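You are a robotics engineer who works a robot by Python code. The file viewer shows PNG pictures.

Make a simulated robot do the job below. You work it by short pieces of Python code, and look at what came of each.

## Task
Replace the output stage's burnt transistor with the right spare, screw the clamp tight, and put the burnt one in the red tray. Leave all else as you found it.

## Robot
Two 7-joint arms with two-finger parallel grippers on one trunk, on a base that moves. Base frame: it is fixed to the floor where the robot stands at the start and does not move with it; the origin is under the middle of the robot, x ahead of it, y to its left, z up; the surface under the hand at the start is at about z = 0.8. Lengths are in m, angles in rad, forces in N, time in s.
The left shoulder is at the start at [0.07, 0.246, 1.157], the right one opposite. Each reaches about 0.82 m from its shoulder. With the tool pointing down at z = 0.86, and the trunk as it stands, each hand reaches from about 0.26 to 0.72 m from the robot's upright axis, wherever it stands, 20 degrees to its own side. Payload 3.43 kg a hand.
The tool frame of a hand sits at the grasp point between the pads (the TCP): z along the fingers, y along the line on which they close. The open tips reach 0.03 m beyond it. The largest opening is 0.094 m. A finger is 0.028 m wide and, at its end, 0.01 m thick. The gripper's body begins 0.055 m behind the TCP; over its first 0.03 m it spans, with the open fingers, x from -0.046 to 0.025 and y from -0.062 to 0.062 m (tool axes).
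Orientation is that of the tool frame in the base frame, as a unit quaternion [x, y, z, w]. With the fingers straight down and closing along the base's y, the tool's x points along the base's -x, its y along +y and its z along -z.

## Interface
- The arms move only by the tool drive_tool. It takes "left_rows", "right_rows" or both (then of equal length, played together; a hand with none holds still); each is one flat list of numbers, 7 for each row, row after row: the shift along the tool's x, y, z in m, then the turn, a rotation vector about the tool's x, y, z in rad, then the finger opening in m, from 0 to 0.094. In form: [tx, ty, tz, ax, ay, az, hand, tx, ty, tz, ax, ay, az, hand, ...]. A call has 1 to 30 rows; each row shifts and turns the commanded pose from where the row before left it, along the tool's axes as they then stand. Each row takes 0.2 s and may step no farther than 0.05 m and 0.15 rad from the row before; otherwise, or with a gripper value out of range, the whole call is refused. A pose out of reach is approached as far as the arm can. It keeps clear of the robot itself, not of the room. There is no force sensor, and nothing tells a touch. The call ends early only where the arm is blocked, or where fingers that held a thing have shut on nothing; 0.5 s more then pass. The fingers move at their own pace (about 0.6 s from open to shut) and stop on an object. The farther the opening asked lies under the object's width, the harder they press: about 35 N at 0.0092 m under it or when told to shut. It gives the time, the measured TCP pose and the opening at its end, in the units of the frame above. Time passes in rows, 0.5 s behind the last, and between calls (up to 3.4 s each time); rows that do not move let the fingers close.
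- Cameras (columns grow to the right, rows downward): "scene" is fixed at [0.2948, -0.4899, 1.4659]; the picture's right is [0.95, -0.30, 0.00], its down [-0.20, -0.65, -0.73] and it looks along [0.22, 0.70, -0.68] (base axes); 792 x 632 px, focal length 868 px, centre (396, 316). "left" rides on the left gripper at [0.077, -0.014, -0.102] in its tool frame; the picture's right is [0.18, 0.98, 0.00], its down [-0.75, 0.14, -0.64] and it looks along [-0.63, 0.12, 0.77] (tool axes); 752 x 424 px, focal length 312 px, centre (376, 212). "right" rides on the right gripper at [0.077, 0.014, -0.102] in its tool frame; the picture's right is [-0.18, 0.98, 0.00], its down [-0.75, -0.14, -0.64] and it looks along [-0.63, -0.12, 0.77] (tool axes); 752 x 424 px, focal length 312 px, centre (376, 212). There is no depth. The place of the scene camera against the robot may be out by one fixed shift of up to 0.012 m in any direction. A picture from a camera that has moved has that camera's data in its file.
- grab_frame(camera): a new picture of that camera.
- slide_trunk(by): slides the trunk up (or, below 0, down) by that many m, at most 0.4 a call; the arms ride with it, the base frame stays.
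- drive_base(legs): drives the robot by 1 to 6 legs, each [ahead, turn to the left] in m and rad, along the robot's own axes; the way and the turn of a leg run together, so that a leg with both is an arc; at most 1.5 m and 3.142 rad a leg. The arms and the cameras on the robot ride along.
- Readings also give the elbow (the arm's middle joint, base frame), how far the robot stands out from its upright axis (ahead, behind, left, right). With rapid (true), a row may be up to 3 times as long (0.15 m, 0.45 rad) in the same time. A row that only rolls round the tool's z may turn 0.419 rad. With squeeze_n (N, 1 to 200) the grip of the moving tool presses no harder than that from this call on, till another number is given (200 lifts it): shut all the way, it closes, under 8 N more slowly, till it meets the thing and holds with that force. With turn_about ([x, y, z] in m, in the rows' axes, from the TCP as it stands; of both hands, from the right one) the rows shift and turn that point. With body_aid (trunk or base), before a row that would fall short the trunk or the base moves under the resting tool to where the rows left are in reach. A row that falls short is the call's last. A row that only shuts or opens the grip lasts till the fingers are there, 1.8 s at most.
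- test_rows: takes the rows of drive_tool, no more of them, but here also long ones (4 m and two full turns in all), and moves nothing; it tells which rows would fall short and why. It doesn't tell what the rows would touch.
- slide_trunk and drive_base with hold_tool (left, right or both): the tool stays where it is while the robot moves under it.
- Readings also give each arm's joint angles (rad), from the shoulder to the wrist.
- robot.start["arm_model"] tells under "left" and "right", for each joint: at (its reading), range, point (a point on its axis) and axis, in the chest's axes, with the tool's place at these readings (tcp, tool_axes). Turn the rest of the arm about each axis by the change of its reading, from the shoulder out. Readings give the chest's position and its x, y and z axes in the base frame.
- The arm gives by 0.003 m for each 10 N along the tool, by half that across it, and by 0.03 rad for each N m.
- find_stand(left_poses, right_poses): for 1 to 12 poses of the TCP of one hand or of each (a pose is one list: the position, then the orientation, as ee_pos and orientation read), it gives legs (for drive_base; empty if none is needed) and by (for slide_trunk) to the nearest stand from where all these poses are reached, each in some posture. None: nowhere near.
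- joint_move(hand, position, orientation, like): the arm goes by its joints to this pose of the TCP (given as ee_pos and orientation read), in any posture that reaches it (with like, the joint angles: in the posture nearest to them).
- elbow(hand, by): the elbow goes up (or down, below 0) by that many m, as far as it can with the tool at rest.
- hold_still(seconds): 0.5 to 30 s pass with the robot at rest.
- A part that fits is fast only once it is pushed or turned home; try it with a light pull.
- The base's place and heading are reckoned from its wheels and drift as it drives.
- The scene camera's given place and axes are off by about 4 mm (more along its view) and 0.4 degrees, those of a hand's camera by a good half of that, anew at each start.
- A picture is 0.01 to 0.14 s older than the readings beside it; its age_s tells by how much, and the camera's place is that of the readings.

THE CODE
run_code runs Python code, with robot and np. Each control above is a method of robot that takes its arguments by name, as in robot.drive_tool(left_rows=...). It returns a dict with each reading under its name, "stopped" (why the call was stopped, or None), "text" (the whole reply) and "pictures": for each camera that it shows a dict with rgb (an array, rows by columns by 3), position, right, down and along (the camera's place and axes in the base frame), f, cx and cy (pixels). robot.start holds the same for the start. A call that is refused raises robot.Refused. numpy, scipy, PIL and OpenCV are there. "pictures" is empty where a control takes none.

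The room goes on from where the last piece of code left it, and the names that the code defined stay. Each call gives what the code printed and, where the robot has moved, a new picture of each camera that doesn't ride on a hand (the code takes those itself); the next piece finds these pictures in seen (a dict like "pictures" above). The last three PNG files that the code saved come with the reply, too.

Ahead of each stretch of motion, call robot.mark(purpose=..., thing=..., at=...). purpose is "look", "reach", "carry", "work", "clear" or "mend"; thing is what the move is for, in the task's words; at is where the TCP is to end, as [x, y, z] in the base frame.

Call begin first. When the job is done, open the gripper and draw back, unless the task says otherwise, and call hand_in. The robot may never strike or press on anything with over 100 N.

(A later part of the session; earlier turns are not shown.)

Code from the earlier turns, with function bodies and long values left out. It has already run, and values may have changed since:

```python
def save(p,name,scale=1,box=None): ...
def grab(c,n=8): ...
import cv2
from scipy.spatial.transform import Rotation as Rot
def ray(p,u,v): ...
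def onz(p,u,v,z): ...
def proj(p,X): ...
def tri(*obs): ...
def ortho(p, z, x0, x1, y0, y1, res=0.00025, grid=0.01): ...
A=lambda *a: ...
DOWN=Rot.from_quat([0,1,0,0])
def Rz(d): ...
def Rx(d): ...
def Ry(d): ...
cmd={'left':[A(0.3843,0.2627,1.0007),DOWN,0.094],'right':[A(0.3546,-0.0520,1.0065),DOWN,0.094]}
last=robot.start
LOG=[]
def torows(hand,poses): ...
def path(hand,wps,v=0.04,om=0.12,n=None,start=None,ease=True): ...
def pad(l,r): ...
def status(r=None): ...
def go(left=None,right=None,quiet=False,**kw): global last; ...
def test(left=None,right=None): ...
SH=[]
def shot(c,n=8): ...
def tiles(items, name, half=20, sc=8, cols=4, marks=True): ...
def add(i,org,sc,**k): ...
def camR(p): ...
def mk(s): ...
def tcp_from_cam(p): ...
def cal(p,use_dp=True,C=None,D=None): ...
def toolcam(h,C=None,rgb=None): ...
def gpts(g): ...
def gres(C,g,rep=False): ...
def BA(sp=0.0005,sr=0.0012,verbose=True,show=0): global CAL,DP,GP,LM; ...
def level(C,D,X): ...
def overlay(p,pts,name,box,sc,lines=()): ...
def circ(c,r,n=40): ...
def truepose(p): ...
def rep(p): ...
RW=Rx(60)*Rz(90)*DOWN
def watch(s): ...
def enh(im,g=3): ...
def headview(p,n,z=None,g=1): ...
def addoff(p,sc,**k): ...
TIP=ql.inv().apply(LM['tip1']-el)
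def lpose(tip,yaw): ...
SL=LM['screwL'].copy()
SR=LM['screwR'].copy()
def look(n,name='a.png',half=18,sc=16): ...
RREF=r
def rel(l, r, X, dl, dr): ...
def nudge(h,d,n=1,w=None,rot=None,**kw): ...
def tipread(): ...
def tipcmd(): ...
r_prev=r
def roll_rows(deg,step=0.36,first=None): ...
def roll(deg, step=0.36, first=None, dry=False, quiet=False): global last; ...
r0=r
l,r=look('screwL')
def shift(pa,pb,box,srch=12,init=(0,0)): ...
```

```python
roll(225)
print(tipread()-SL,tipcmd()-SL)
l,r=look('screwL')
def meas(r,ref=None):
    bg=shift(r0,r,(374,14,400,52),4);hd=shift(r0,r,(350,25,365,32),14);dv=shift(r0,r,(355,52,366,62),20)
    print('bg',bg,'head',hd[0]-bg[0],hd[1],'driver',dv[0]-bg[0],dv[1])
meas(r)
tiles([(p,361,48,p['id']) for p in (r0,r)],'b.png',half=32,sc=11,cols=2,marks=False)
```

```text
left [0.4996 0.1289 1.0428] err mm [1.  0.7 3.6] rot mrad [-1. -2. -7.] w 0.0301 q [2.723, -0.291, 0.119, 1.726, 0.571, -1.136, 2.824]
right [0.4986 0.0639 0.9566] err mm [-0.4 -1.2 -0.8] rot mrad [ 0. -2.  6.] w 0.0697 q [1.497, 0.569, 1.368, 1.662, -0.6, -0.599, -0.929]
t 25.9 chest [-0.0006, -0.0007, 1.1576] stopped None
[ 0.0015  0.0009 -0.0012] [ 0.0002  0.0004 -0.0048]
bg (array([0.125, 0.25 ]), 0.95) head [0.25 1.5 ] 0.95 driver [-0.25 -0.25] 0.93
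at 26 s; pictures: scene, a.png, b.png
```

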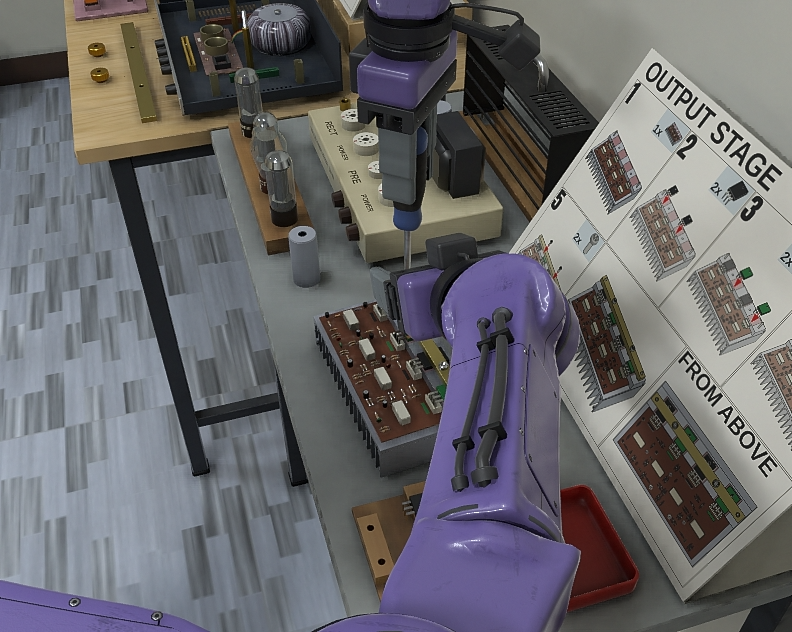

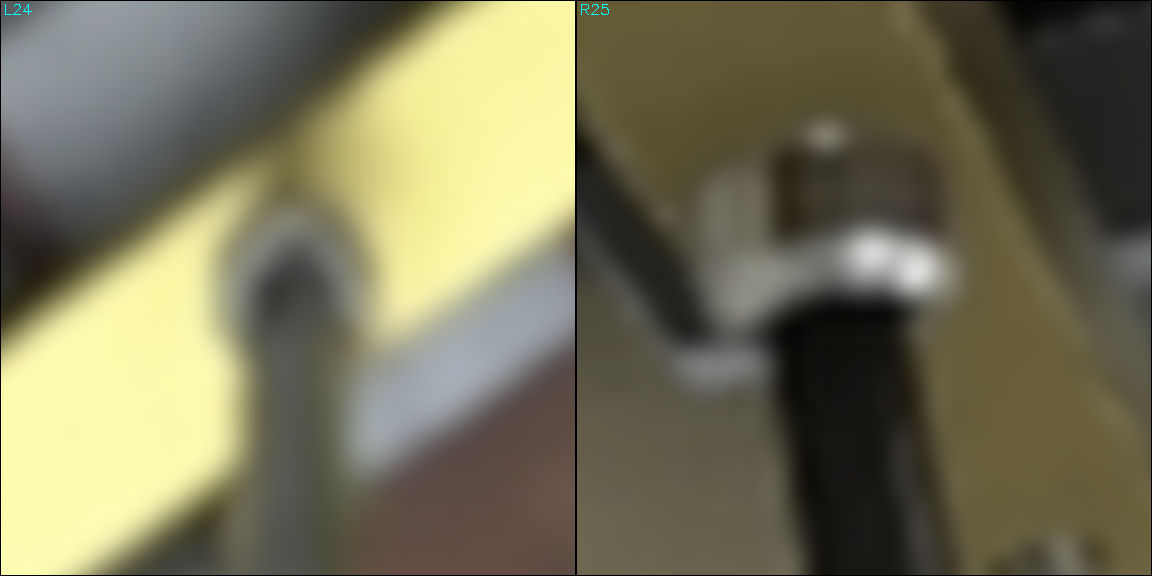

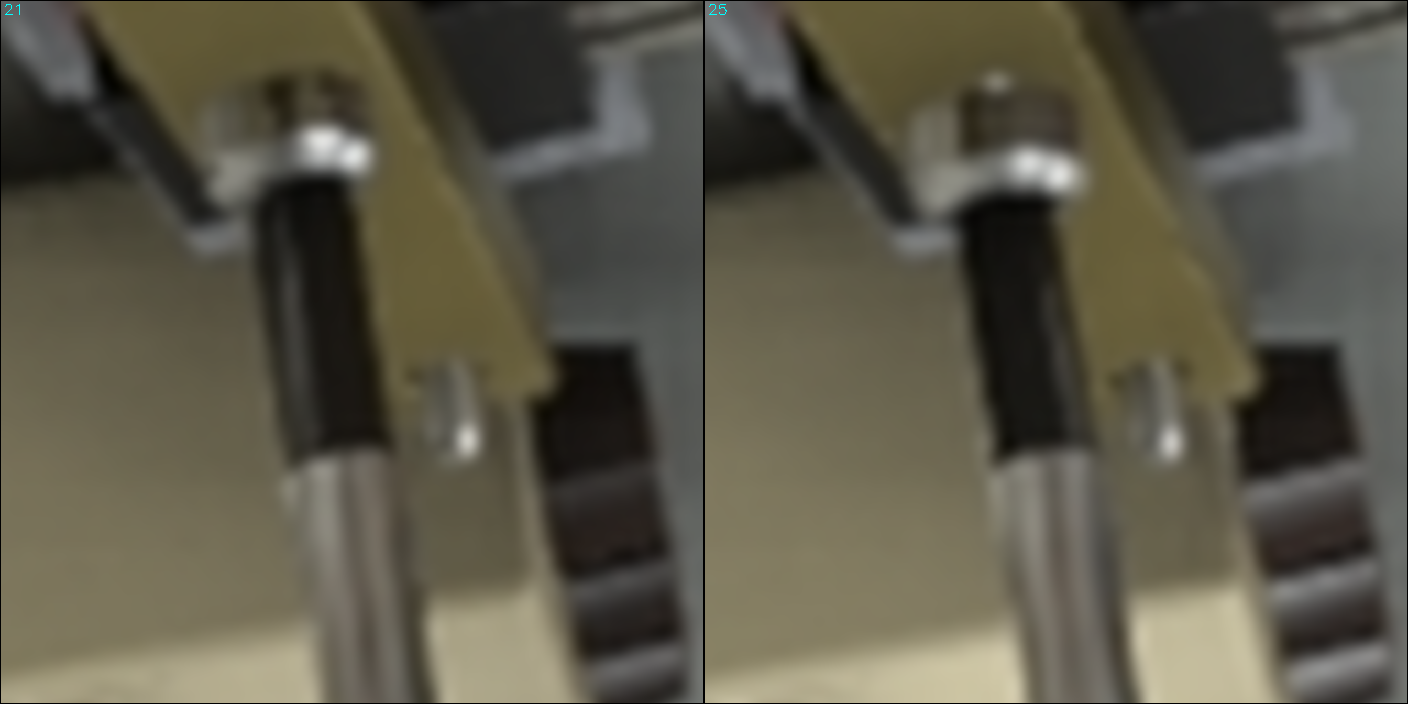

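```python
def seq(*ops,dry=False,quiet=False):
    # ops: ('m',world shift,n) or ('r',deg,step)
    global last
    t=tipcmd();q=cmd['left'][1];rows=[]
    for op in ops:
        if op[0]=='m':
            for i in range(op[2]): rows+=[float(x) for x in q.inv().apply(op[1])/op[2]]+[0,0,0,0.0]
            t=t+op[1]
        else:
            d=roll_rows(*op[1:])
            for x in d: rows+=[0,0,0,0,0,float(-x),0.0]
            q=q*Rot.from_rotvec([0,0,-d.sum()])
    if dry: 
        x=robot.test_rows(left_rows=rows,turn_about=[float(x) for x in TIP])['text'];print(x);return 'every row' in x
    r=robot.drive_tool(left_rows=rows,turn_about=[float(x) for x in TIP])
    cmd['left']=[t-q.apply(TIP),q,0.0]
    last=r;LOG.append(({h:list(cmd[h]) for h in cmd},{k:v for k,v in r.items() if k!='pictures'}))
    e=Rot.from_quat(r['left_orientation'])*q.inv()
    if not quiet: print('t',r['time'],'tip read-cmd',((tipread()-tipcmd())*1e3).round(1),'rot',(e.as_rotvec()*1e3).round(0),'w',r['left_width'],r['left_joint angles'])
    if r['stopped']: print(r['text']); raise RuntimeError('stopped')
ops=[('m',A(0,0,0.0085),2),('r',-360,0.41)]
if seq(*ops,dry=True):
    seq(*ops)
    print(tipread()-SL,tipcmd()-SL)
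    l,r=look('screwL');meas(r)
```

```text
every row is in reach
t 30.1 tip read-cmd [ 2.  -0.3 -0. ] rot [-2.  1. -1.] w 0.0301 [1.93, 0.658, 1.365, 1.719, -0.689, -1.878, -2.215]
[0.0022 0.0001 0.0037] [0.0002 0.0004 0.0037]
bg (array([1.   , 0.625]), 0.95) head [0.5 1.5] 0.98 driver [12.25  12.875] 0.88
at 30 s; pictures: scene, a.png
```

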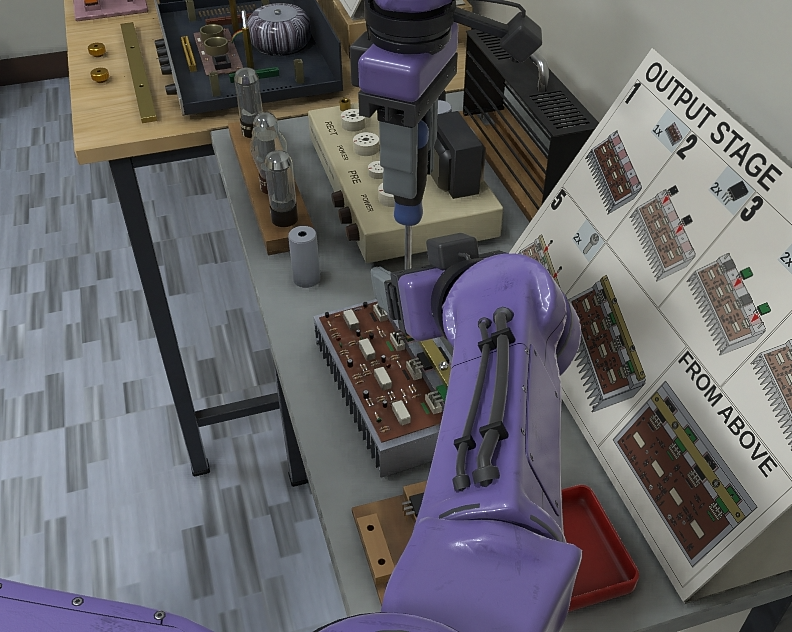

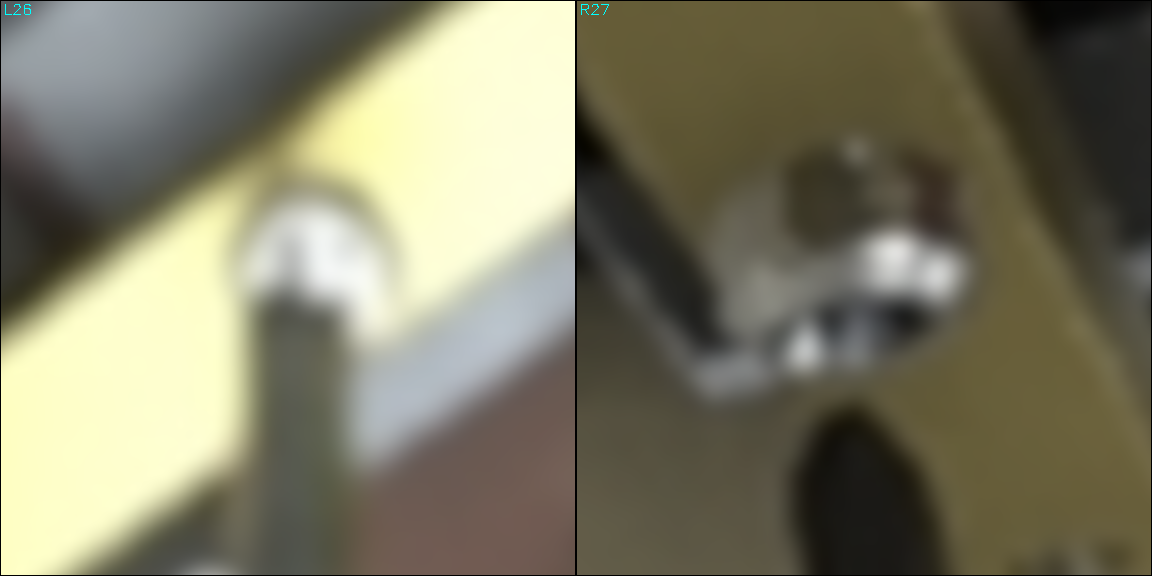

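```python
x,res=rel(l,r,SL,A(-17,20)/16,A(-3,82)/16);print(x,res)
seq(('m',A(-x[0],-x[1],-0.0025),1),('m',A(0,0,-0.005),2))
l,ra=look('screwL');meas(ra)
if seq(('r',360,0.36,[0.3]),dry=True): pass
print(tipread()-SL,tipcmd()-SL)
tiles([(p,361,48,p['id']) for p in (SH[25],ra)],'b.png',half=32,sc=11,cols=2,marks=False)
```

```text
[0.0005 0.0009 0.0023] [-0.147  -0.3961  0.3041  0.0243]
t 31.0 tip read-cmd [1.1 1.3 1.2] rot [-1. -2.  1.] w 0.0301 [1.922, 0.66, 1.36, 1.728, -0.705, -1.862, -2.215]
bg (array([0.125, 0.   ]), 0.96) head [0.375 1.5  ] 0.96 driver [ 0.    -0.125] 0.9
every row is in reach
[ 0.0008  0.0007 -0.0026] [-0.0003 -0.0005 -0.0038]
at 31 s; pictures: scene, a.png, b.png
```

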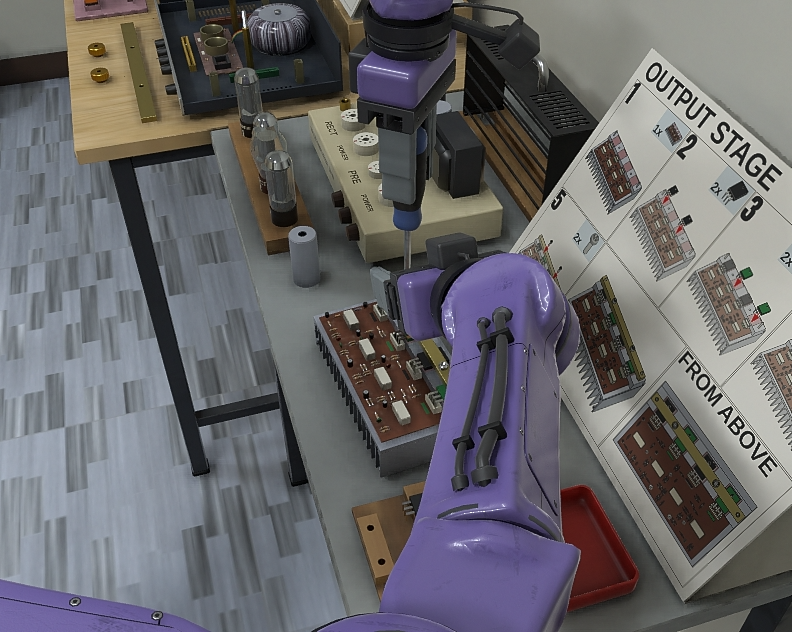

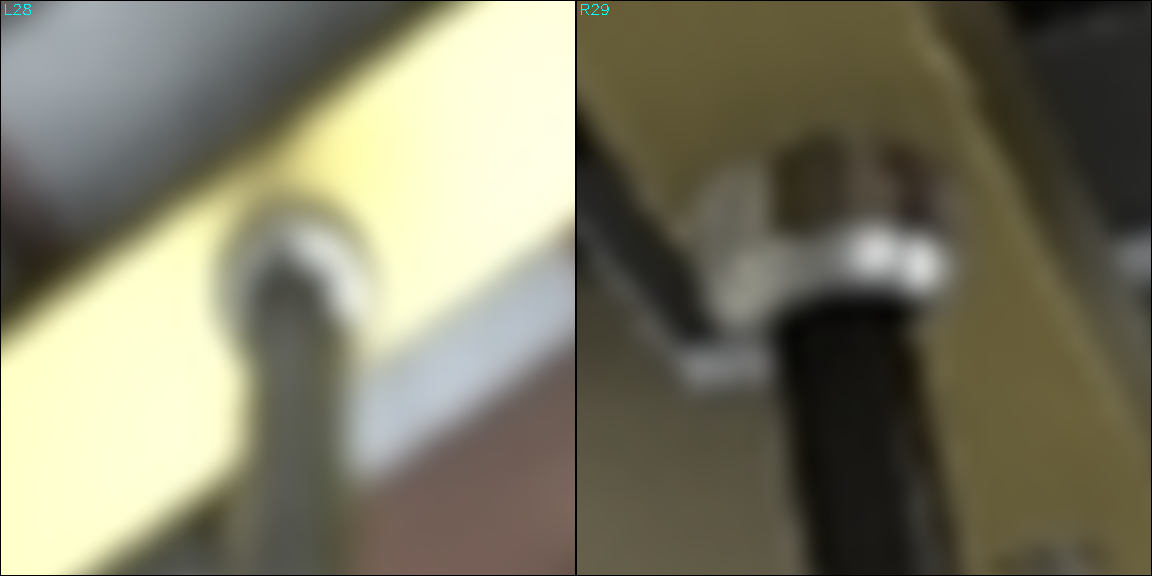

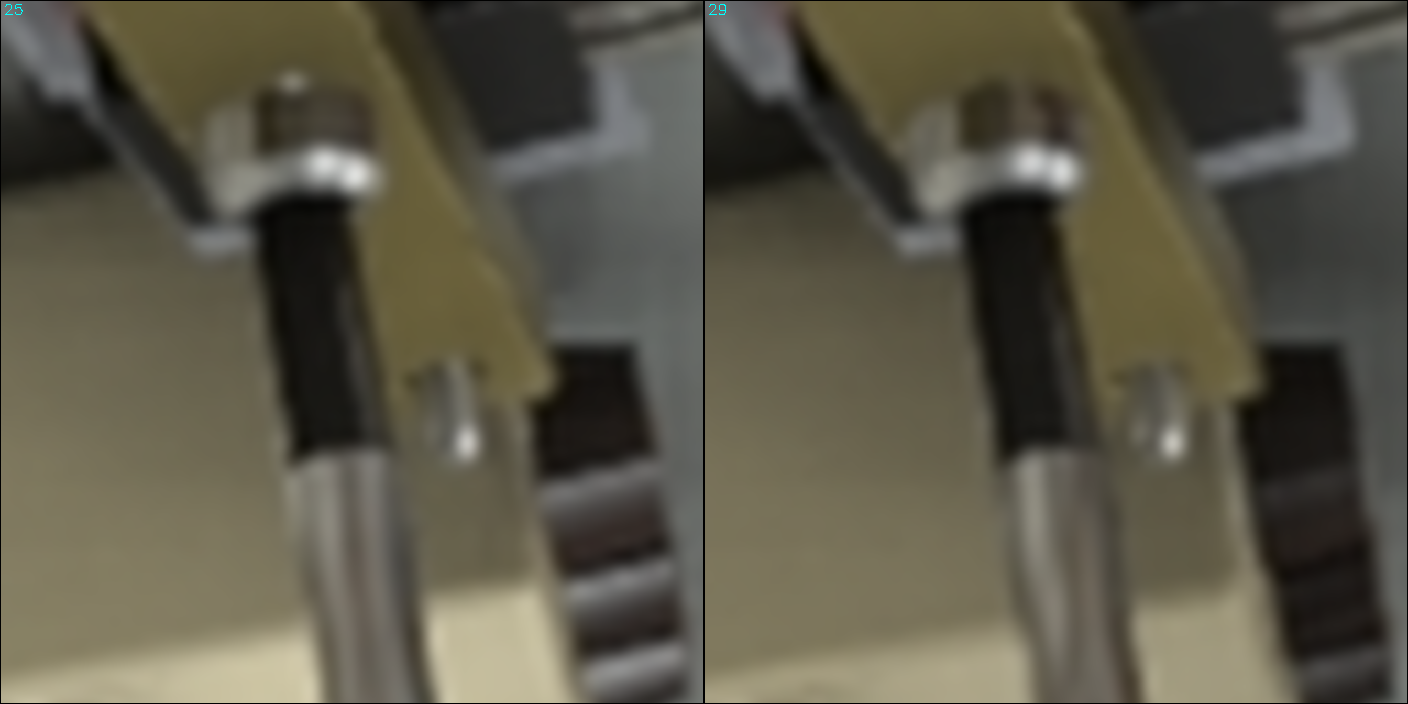

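```python
seq(('r',360,0.38))
ra=shot('right',12);meas(ra)
seq(('m',A(0,0,0.0078),2))
l,r=look('screwL');meas(r);print(tipread()-SL,tipcmd()-SL)
tiles([(p,361,48,p['id']) for p in (ra,r)],'b.png',half=32,sc=11,cols=2,marks=False)
```

```text
t 35.1 tip read-cmd [ 1.8 -1.9  3.4] rot [-4.  1. -1.] w 0.0301 [2.719, -0.278, 0.127, 1.721, 0.553, -1.141, 2.845]
bg (array([0.625, 0.375]), 0.95) head [0.5   2.875] 0.95 driver [-0.25   1.375] 0.92
t 36.0 tip read-cmd [ 0.  -1.3 -0.2] rot [-2.  1.  1.] w 0.0301 [2.733, -0.276, 0.129, 1.726, 0.557, -1.152, 2.85]
bg (array([ 0.375, -0.125]), 0.95) head [0.5   2.875] 0.96 driver [ 3.875 10.5  ] 0.92
[-0.0002 -0.0018  0.0038] [-0.0003 -0.0005  0.004 ]
at 36 s; pictures: scene, a.png, b.png
```

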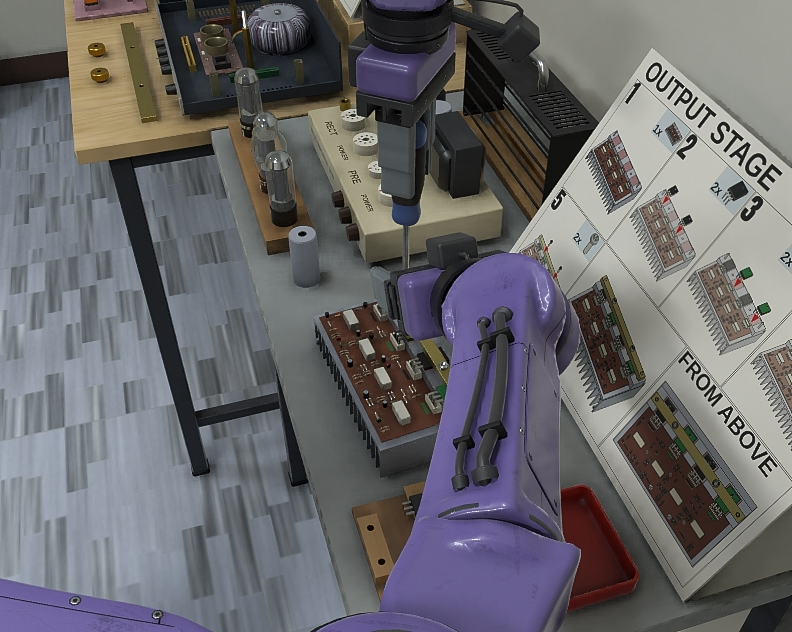

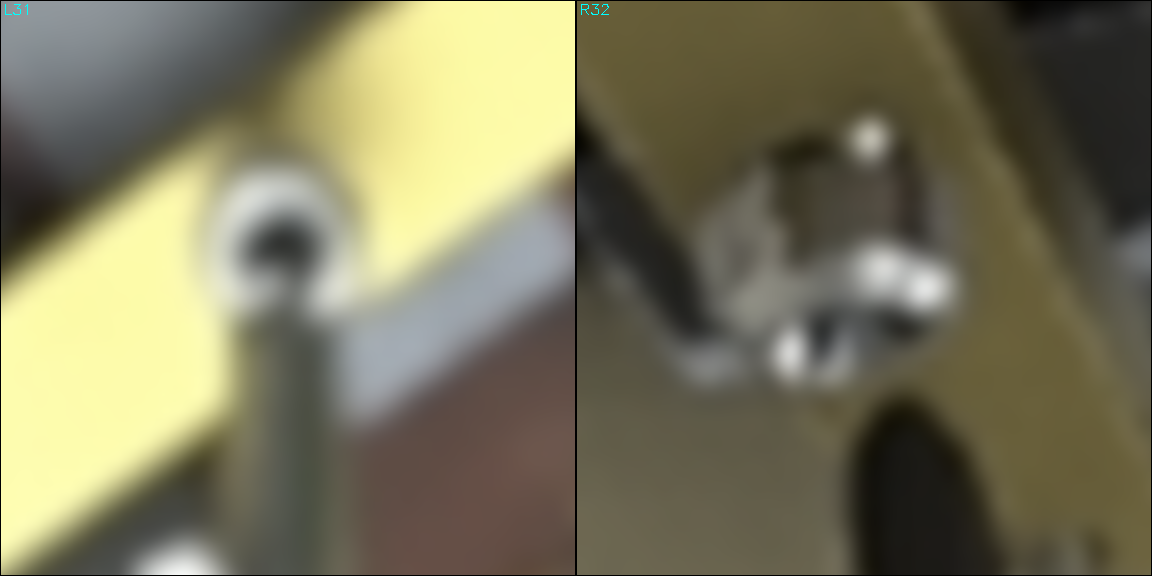

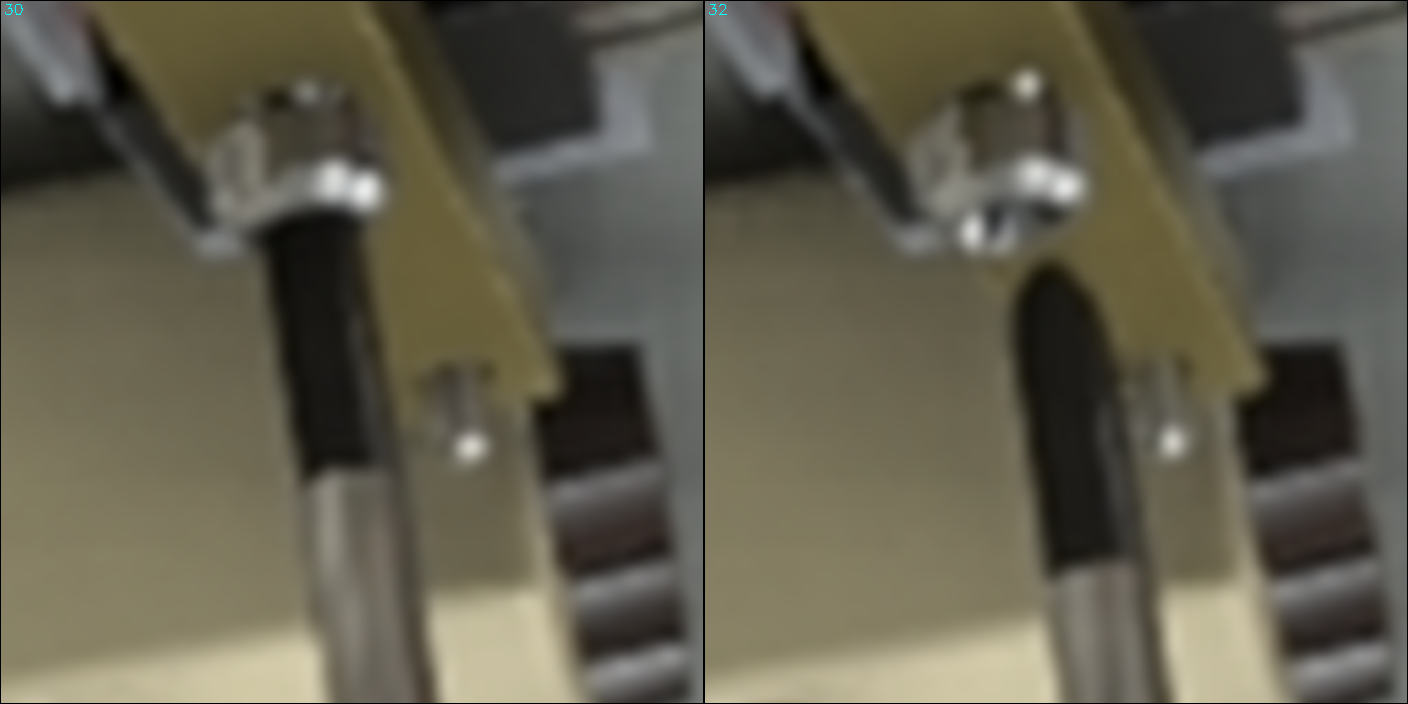

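```python
REF=dict(l=SH[26],r=SH[27],x=A(0.0005,0.0009,0.0031),X=SL,lb=[(335,45,366,95),(385,45,416,95)],lt=(369,78,380,92),rb=(376,14,402,52),rt=(352,40,365,52))
def tipoff(l,r,R=None,v=True):
    R=R or REF
    bs=[shift(R['l'],l,b,7) for b in R['lb']];bl=np.mean([b[0] for b in bs],0)
    tl=shift(R['l'],l,R['lt'],2);tl[0][1]=0
    br=shift(R['r'],r,R['rb'],4);tr=shift(R['r'],r,R['rt'],10)
    x,res=rel(R['l'],R['r'],R['X'],tl[0]-bl,tr[0]-br[0])
    if v: print('tipoff',((x+R['x'])*1e3).round(1),'res',res.round(1),[b[1] for b in bs],tl,br[1],tr[1])
    return x+R['x']
def meas(r):
    bg=shift(r0,r,(376,14,402,52),4);hd=shift(r0,r,(350,25,365,32),14,(1,8));dv=shift(r0,r,(353,52,368,62),12,(1,9))
    print('head',hd[0]-bg[0],hd[1],'driver',dv[0]-bg[0],dv[1]);return (hd[0]-bg[0])[1],(dv[0]-bg[0])[1]
TURN={'L':675,'R':0}
seq(('r',-360,0.41))
l,r=look('screwL');x=tipoff(l,r)
assert np.abs(x[:2]).max()<0.002
seq(('m',A(-x[0],-x[1],-0.0022),1),('m',A(0,0,-0.0049),2))
rb=shot('right',12);h,d=meas(rb)
assert d-h<-0.7
seq(('r',360,0.38));TURN['L']+=360
ra=shot('right',12);meas(ra)
seq(('m',A(0,0,0.0078),2))
l,r=look('screwL');meas(r);print(tipread()-SL,tipcmd()-SL)
tiles([(p,361,48,p['id']) for p in (rb,ra,r)],'a.png',half=32,sc=7,cols=3,marks=False)
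```

```text
t 39.8 tip read-cmd [ 0.8 -0.4 -0.7] rot [ 3. -3.  1.] w 0.0301 [1.922, 0.661, 1.377, 1.73, -0.695, -1.888, -2.201]
tipoff [-0.8  1.6  3.2] res [ 0.2  0.6 -0.5 -0. ] [1.0, 1.0] (array([-0.75,  0.  ]), 0.98) 0.99 0.99
t 40.9 tip read-cmd [1.3 0.6 3. ] rot [ 4. -6.  4.] w 0.0301 [1.915, 0.656, 1.372, 1.73, -0.71, -1.874, -2.199]
head [0.625 2.875] 0.96 driver [0.375 1.5  ] 0.88
t 45.0 tip read-cmd [ 1.5 -0.5  3.7] rot [ 2. -7.  1.] w 0.0301 [2.726, -0.269, 0.143, 1.726, 0.531, -1.131, 2.864]
head [0.5  4.25] 0.95 driver [0.125 2.5  ] 0.91
t 45.9 tip read-cmd [-0.2  0.8 -0.8] rot [3. 1. 4.] w 0.0301 [2.733, -0.269, 0.143, 1.721, 0.534, -1.152, 2.875]
head [0.75  4.125] 0.96 driver [ 3.5  10.25] 0.8
[ 0.0003 -0.0013  0.0039] [ 0.0005 -0.0021  0.0047]
at 46 s; pictures: scene, a.png
```

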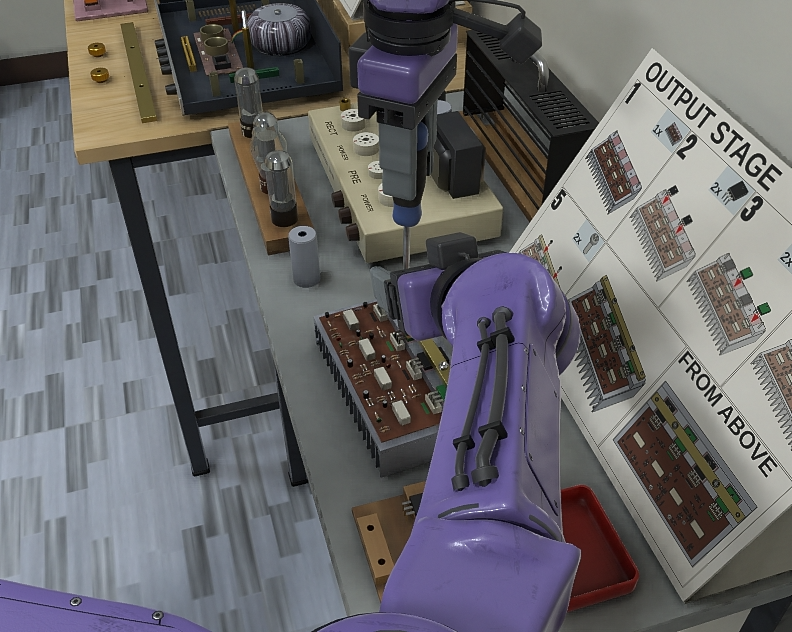

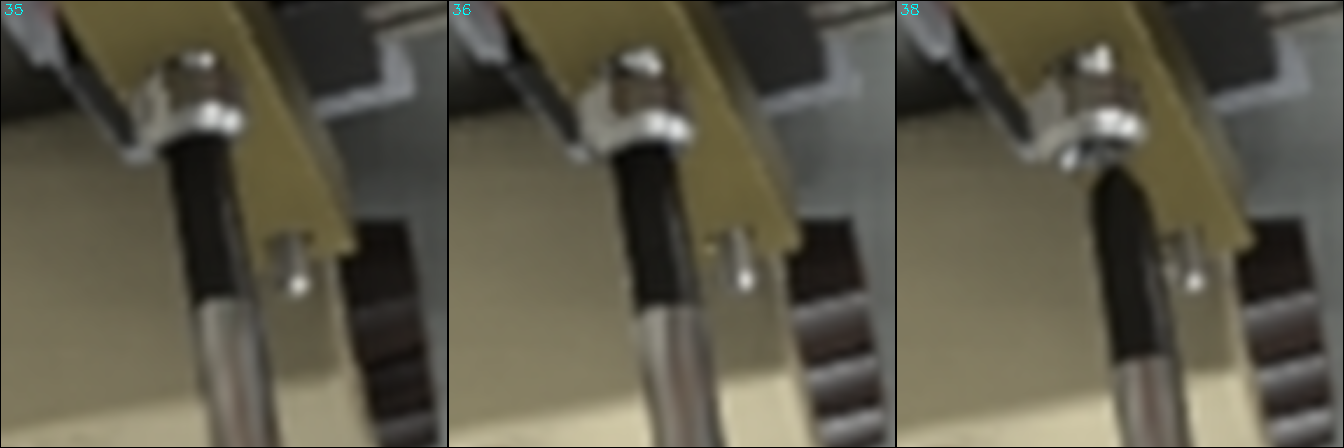

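```python
NOM=A(0.0003,-0.0007)
def stroke_out(key,S0):
    hz=TURN[key]/360*0.0007+0.0002
    up=S0[2]+hz+0.0032-tipcmd()[2]
    seq(*([('m',A(0,0,up),1)] if up>0.0003 else []),('r',-360,0.41),quiet=True)
    l=shot('left',10);r=shot('right',10);x=tipoff(l,r)
    assert np.abs(x[:2]).max()<0.0025
    t=tipcmd();back=S0[:2]+NOM-(t[:2]-x[:2])
    seq(('m',A(-x[0],-x[1],-0.0025),1),('m',A(0,0,-0.003),1),('m',A(*back,S0[2]+hz-0.0046-(t[2]-0.0055)),1),quiet=True)
    rb=shot('right',10);h0,d=meas(rb)
    assert d-h0<-0.3
    seq(('r',360,0.38));TURN[key]+=360
    ra=shot('right',10);h1,d=meas(ra)
    seq(('m',A(0,0,0.0085),2),quiet=True)
    r=shot('right',10);h2,d=meas(r)
    return (h0,h1,h2),(rb,ra,r)
for k in range(2):
    hs,ps=stroke_out('L',SL);print(TURN,hs)
    tiles([(p,361,48,p['id']) for p in ps],'a.png',half=32,sc=7,cols=3,marks=False)
    if not 1.0<hs[1]-hs[0]<1.8 or abs(hs[2]-hs[1])>0.4: break
```

```text
tipoff [0.3 0.2 5.1] res [ 0.5  1.4 -1.1 -0.1] [1.0, 1.0] (array([-1.875,  0.   ]), 0.98) 0.99 0.99
head [0.875 4.5  ] 0.95 driver [0.5   2.625] 0.92
t 55.0 tip read-cmd [ 1.1 -0.3  2.9] rot [-5. -2.  1.] w 0.0299 [2.721, -0.237, 0.157, 1.724, 0.494, -1.131, 2.885]
head [0.875 5.875] 0.96 driver [0.25 4.25] 0.89
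head [1.    5.875] 0.92 driver [-11.25    2.875] 0.79
{'L': 1395, 'R': 0} (np.float64(4.5), np.float64(5.875), np.float64(5.875))
tipoff [0.1 0.9 4.8] res [ 0.3  0.9 -0.7 -0.1] [1.0, 1.0] (array([-0.75,  0.  ]), 0.98) 0.99 0.99
head [1.    5.875] 0.94 driver [0.875 4.25 ] 0.88
t 64.8 tip read-cmd [ 0.2 -1.7  2.9] rot [-6.  2.  4.] w 0.0299 [2.712, -0.211, 0.171, 1.717, 0.459, -1.136, 2.911]
head [1.625 5.75 ] 0.91 driver [1.  4.5] 0.87
head [1. 6.] 0.95 driver [-11.5    2.75] 0.77
{'L': 1755, 'R': 0} (np.float64(5.875), np.float64(5.75), np.float64(6.0))
at 66 s; pictures: scene, a.png
```

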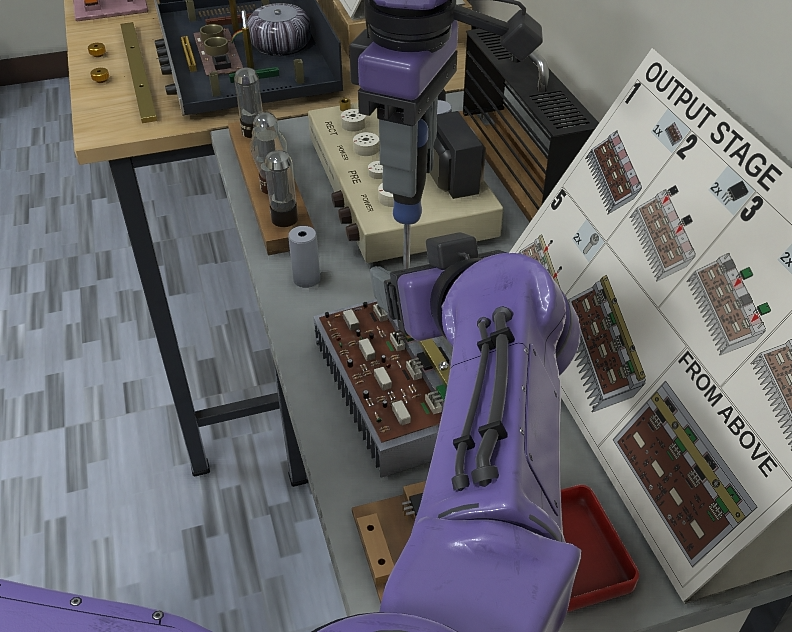

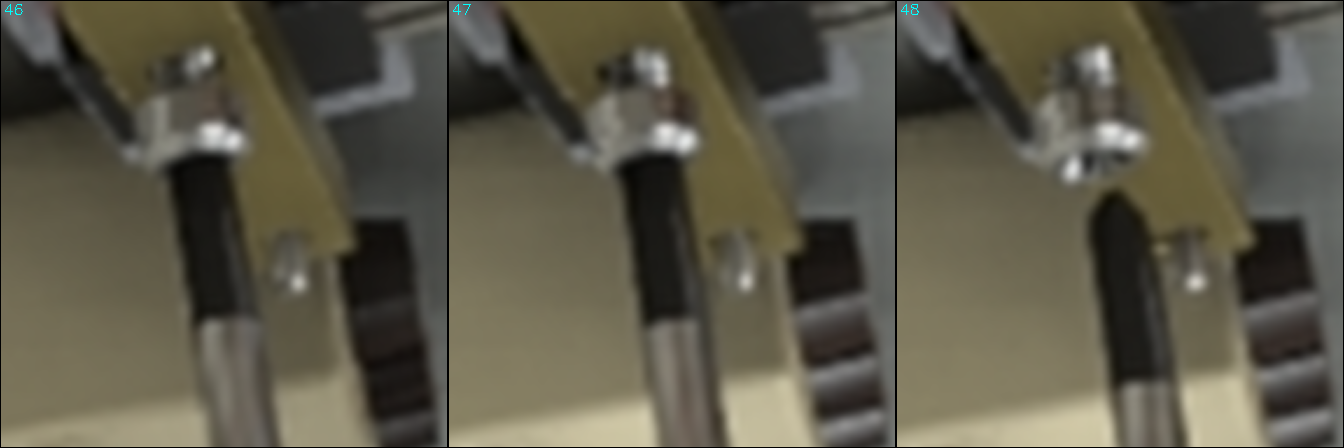

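```python
t0=tipcmd();t1=SR+A(*NOM,0.0035)
pl=[];yaw=139.8
fr=[0.06,0.25,0.5,0.75,0.94,1.0];arc=[0.003,0.005,0.005,0.004,0.002,0]
for f_,a_ in zip(fr,arc):
    yaw-=7.5;pl.append(lpose(t0+(t1-t0)*f_+A(0,0,a_),yaw))
WL=list(cmd['right'])
pr=[[WL[0]+(SR-SL)*f_,RW,0.07] for f_ in (0.1,0.32,0.58,0.82,0.96,1.0)]
robot.mark(purpose='work',thing='right clamp screw',at=[float(x) for x in pl[-1][0]-A(0,0,0.007)])
test(left=pl+[lpose(t1,y) for y in np.linspace(yaw,-265.2,9)[1:]],right=pr)
print(yaw,(cmd['left'][1].inv()*Rz(139.8)*DOWN).magnitude())
```

```text
every row is in reach
94.80000000000001 7.771570018373013e-16
at 66 s; pictures: scene
```

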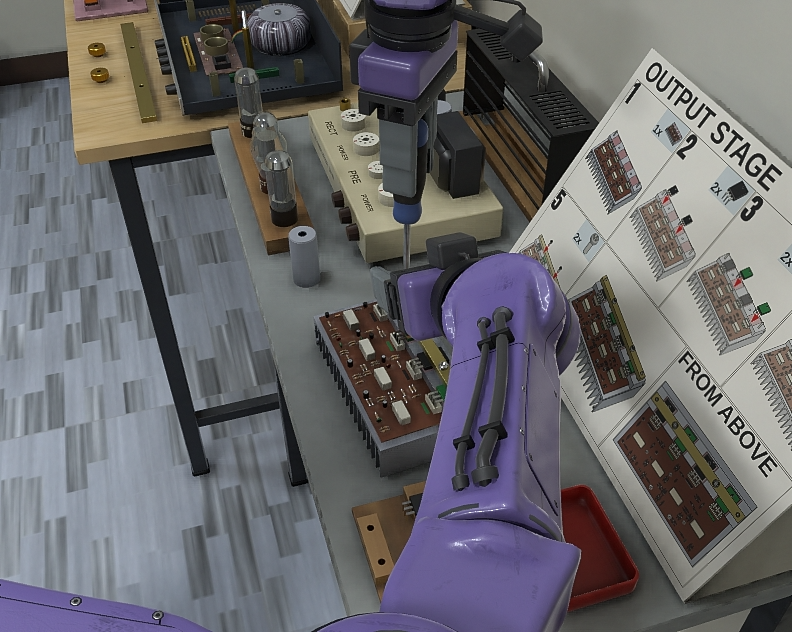

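```python
_tr=torows
def torows(hand,poses): return [round(x,8)+0.0 for x in _tr(hand,poses)]
def addroll(pl,deg,step=0.41):
    p,q,w=pl[-1]
    return pl+[[p,q*Rot.from_rotvec([0,0,-x]),w] for x in np.cumsum(roll_rows(deg,step))]
go(left=addroll(pl,-360),right=pr)
REFL=REF;r0L=r0;RREFL=RREF
RREF=shot('right',12)
l,r=look('screwR');print(proj(cal(RREF),SR),tipread()-SR)
save(r,'b.png',2);save(l,'c.png',2)
```

```text
left [0.5072 0.0397 1.0465] err mm [ 1.5 -0.5 -1.1] rot mrad [ 1. -1.  3.] w 0.0299 q [1.656, 0.394, 1.686, 1.543, -0.757, -2.136, -2.728]
right [ 0.5075 -0.0227  0.9563] err mm [ 0.8 -0.1 -1.2] rot mrad [ 0. -3.  2.] w 0.0697 q [1.445, 0.799, 1.433, 1.717, -0.51, -0.773, -1.025]
t 70.9 chest [-0.0006, 0.0, 1.1576] stopped None
[356.6786  34.1137] [ 0.002  -0.0009  0.0024]
at 71 s; pictures: scene, a.png, b.png, c.png
```

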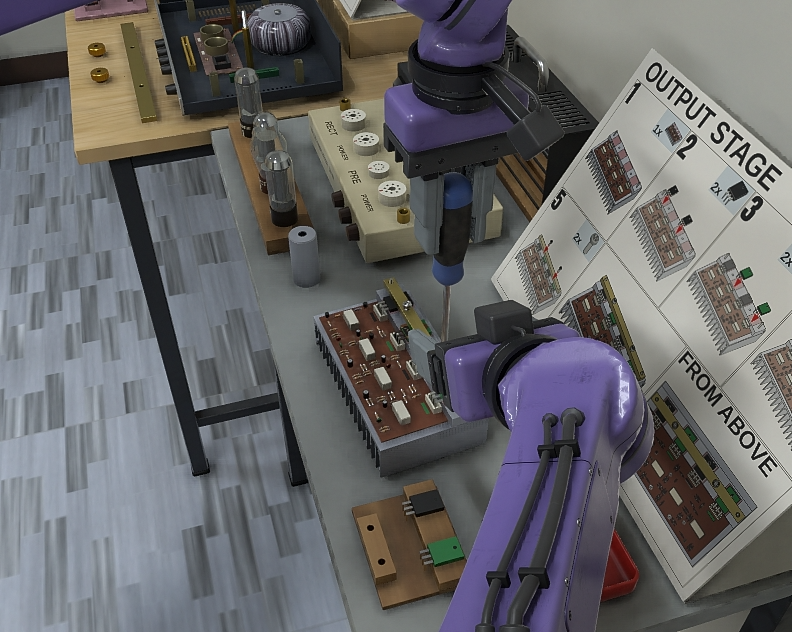

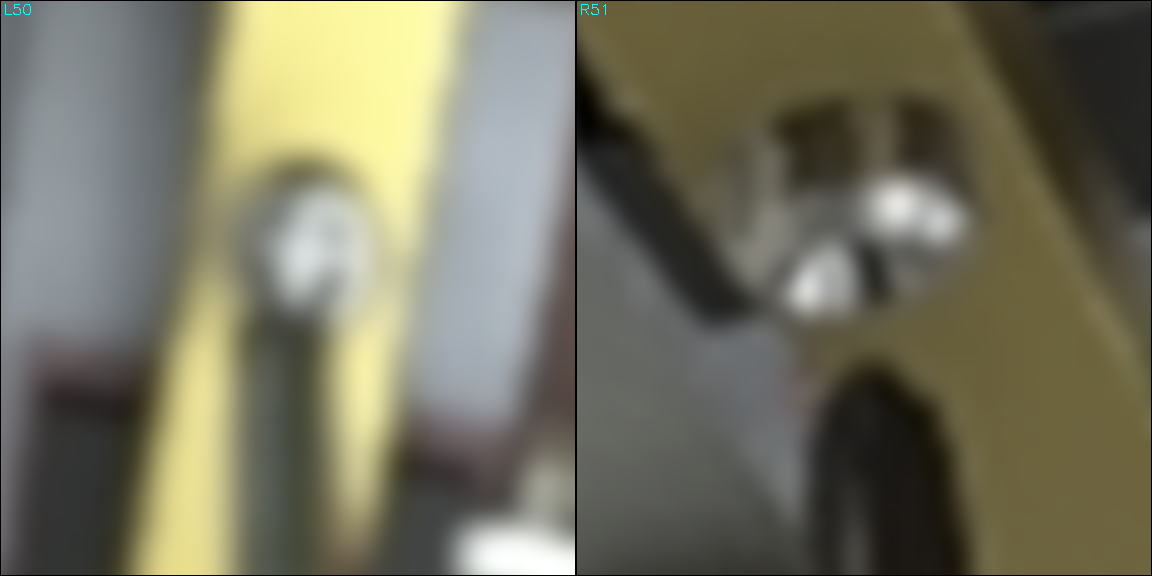

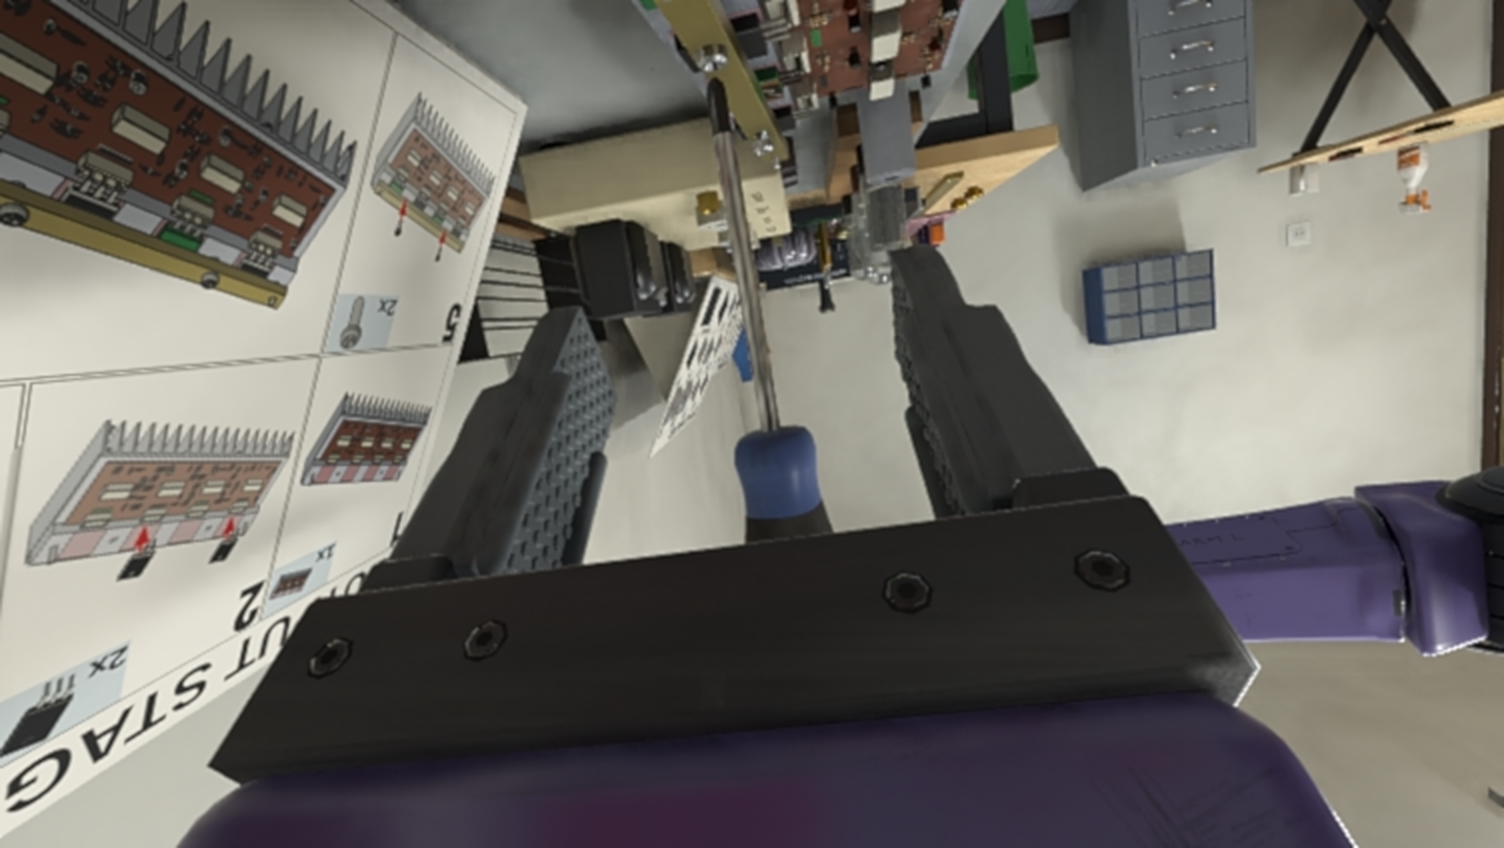

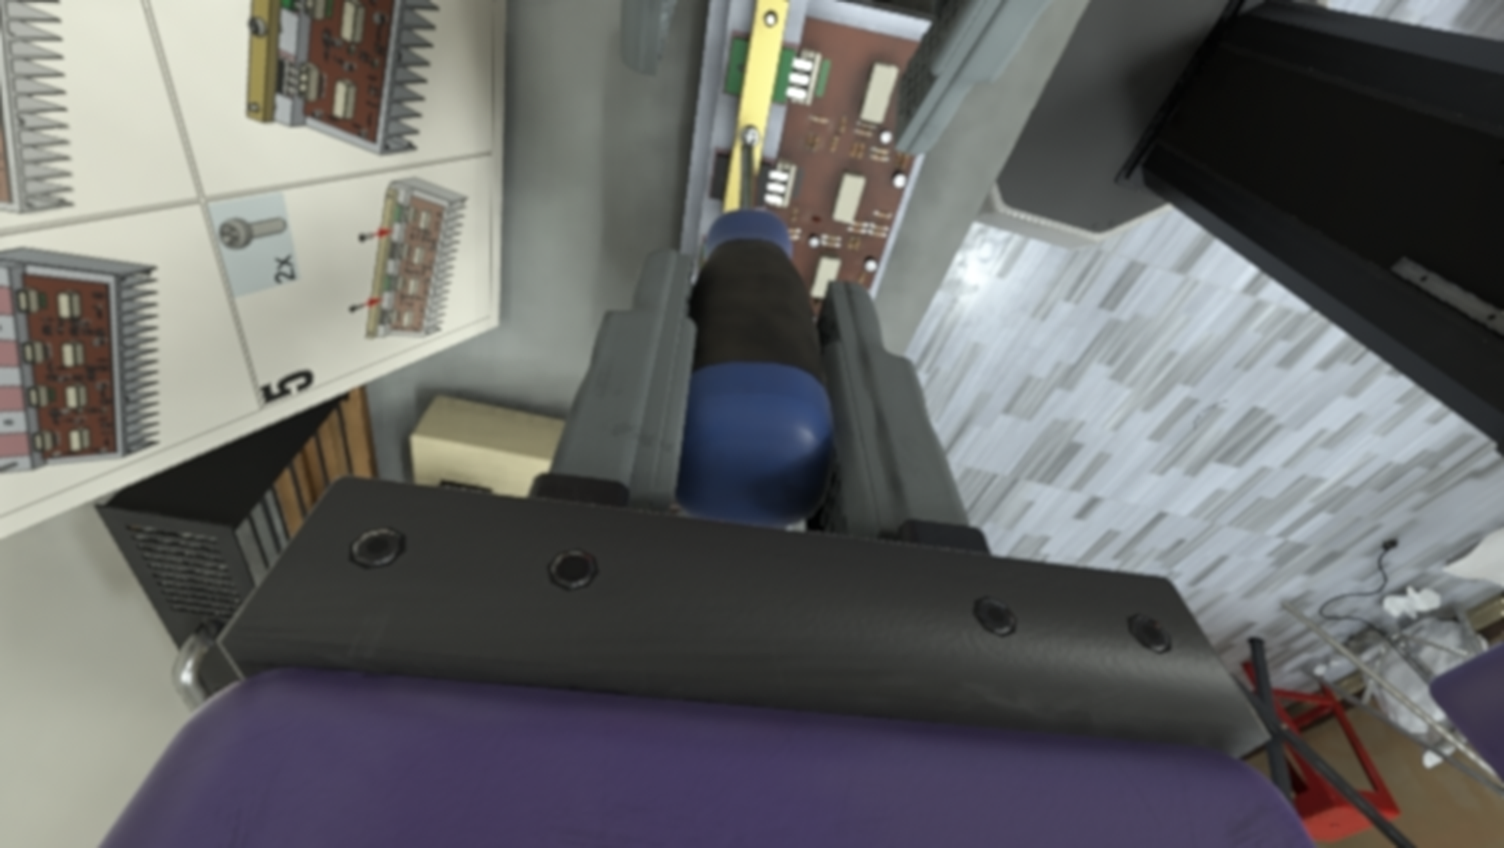

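```python
x,res=rel(l,r,SR,A(-25,36)/16,A(13,111)/16);print(x,res)
seq(('m',A(-x[0],-x[1],-0.0025),1),('m',A(0,0,-0.0062),2))
l,r=look('screwR');print(tipread()-SR,tipcmd()-SR)
hd=shift(r0L,r,(350,25,365,32),5);dv=shift(r0L,r,(353,52,368,62),6);print(hd,dv)
seq(('r',405,0.36,[0.3]),dry=True)
tiles([(p,361,48,p['id']) for p in (r0L,r)],'a.png',half=32,sc=9,cols=2,marks=False)
```

```text
[0.0005 0.0013 0.0031] [ 0.5615  0.2183 -0.4078  0.027 ]
t 72.0 tip read-cmd [1.5 0.3 5.8] rot [ 4. -1.  5.] w 0.0299 [1.653, 0.391, 1.691, 1.541, -0.757, -2.143, -2.719]
[ 0.0013 -0.0017  0.0006] [-0.0002 -0.002  -0.0052]
(array([0.375, 0.   ]), 0.98) (array([0.5, 0. ]), 0.83)
left hand would fall short: row 22 (row 22: the arm would meet the robot's body; short by 0.0 m and 0.157 rad; another posture of the arm reaches the last pose; with body_aid the robot looks for a place from which the rows are in reach)
at 72 s; pictures: scene, a.png
```

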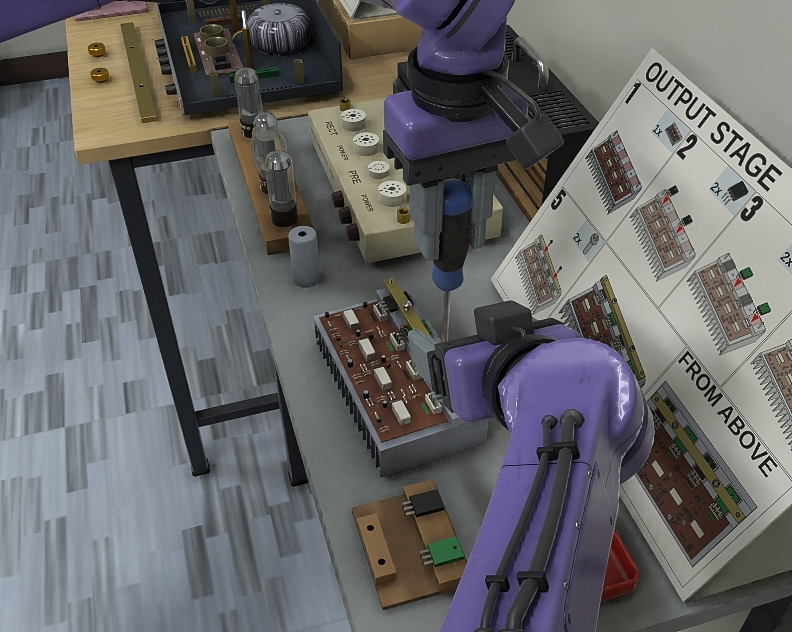

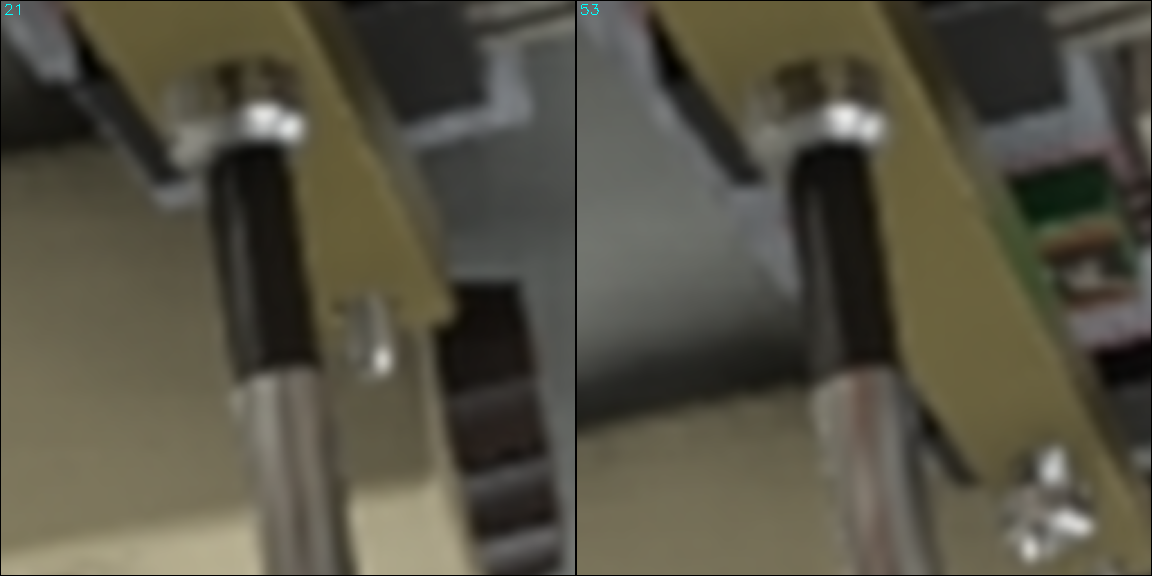

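```python
r0=r
ops=[('m',A(0.0003,0.001,0.0005),1),('r',385,0.36,[0.25,0.4])]
assert seq(*ops,dry=True)
seq(*ops);TURN['R']=385
ra=shot('right',10);meas(ra)
seq(('m',A(0,0,0.0088),2),('r',-360,0.41))
l,r=look('screwR');meas(r);print(tipread()-SR,tipcmd()-SR)
tiles([(p,361,48,p['id']) for p in (r0,ra,r)],'b.png',half=32,sc=7,cols=3,marks=False)
```

```text
every row is in reach
t 77.0 tip read-cmd [-0.  -1.   3.5] rot [-2.  4.  5.] w 0.0299 [2.62, -0.276, 0.339, 1.539, 0.405, -1.204, 2.819]
head [0.125 1.5  ] 0.98 driver [-1.25   0.125] 0.91
t 81.3 tip read-cmd [ 0.7  0.  -0.8] rot [1. 2. 6.] w 0.0299 [1.717, 0.393, 1.616, 1.534, -0.738, -2.07, -2.335]
head [0.375 1.5  ] 0.97 driver [-10.875   2.625] 0.77
[ 0.0008 -0.0009  0.0033] [ 0.0001 -0.001   0.0041]
at 81 s; pictures: scene, a.png, b.png
```

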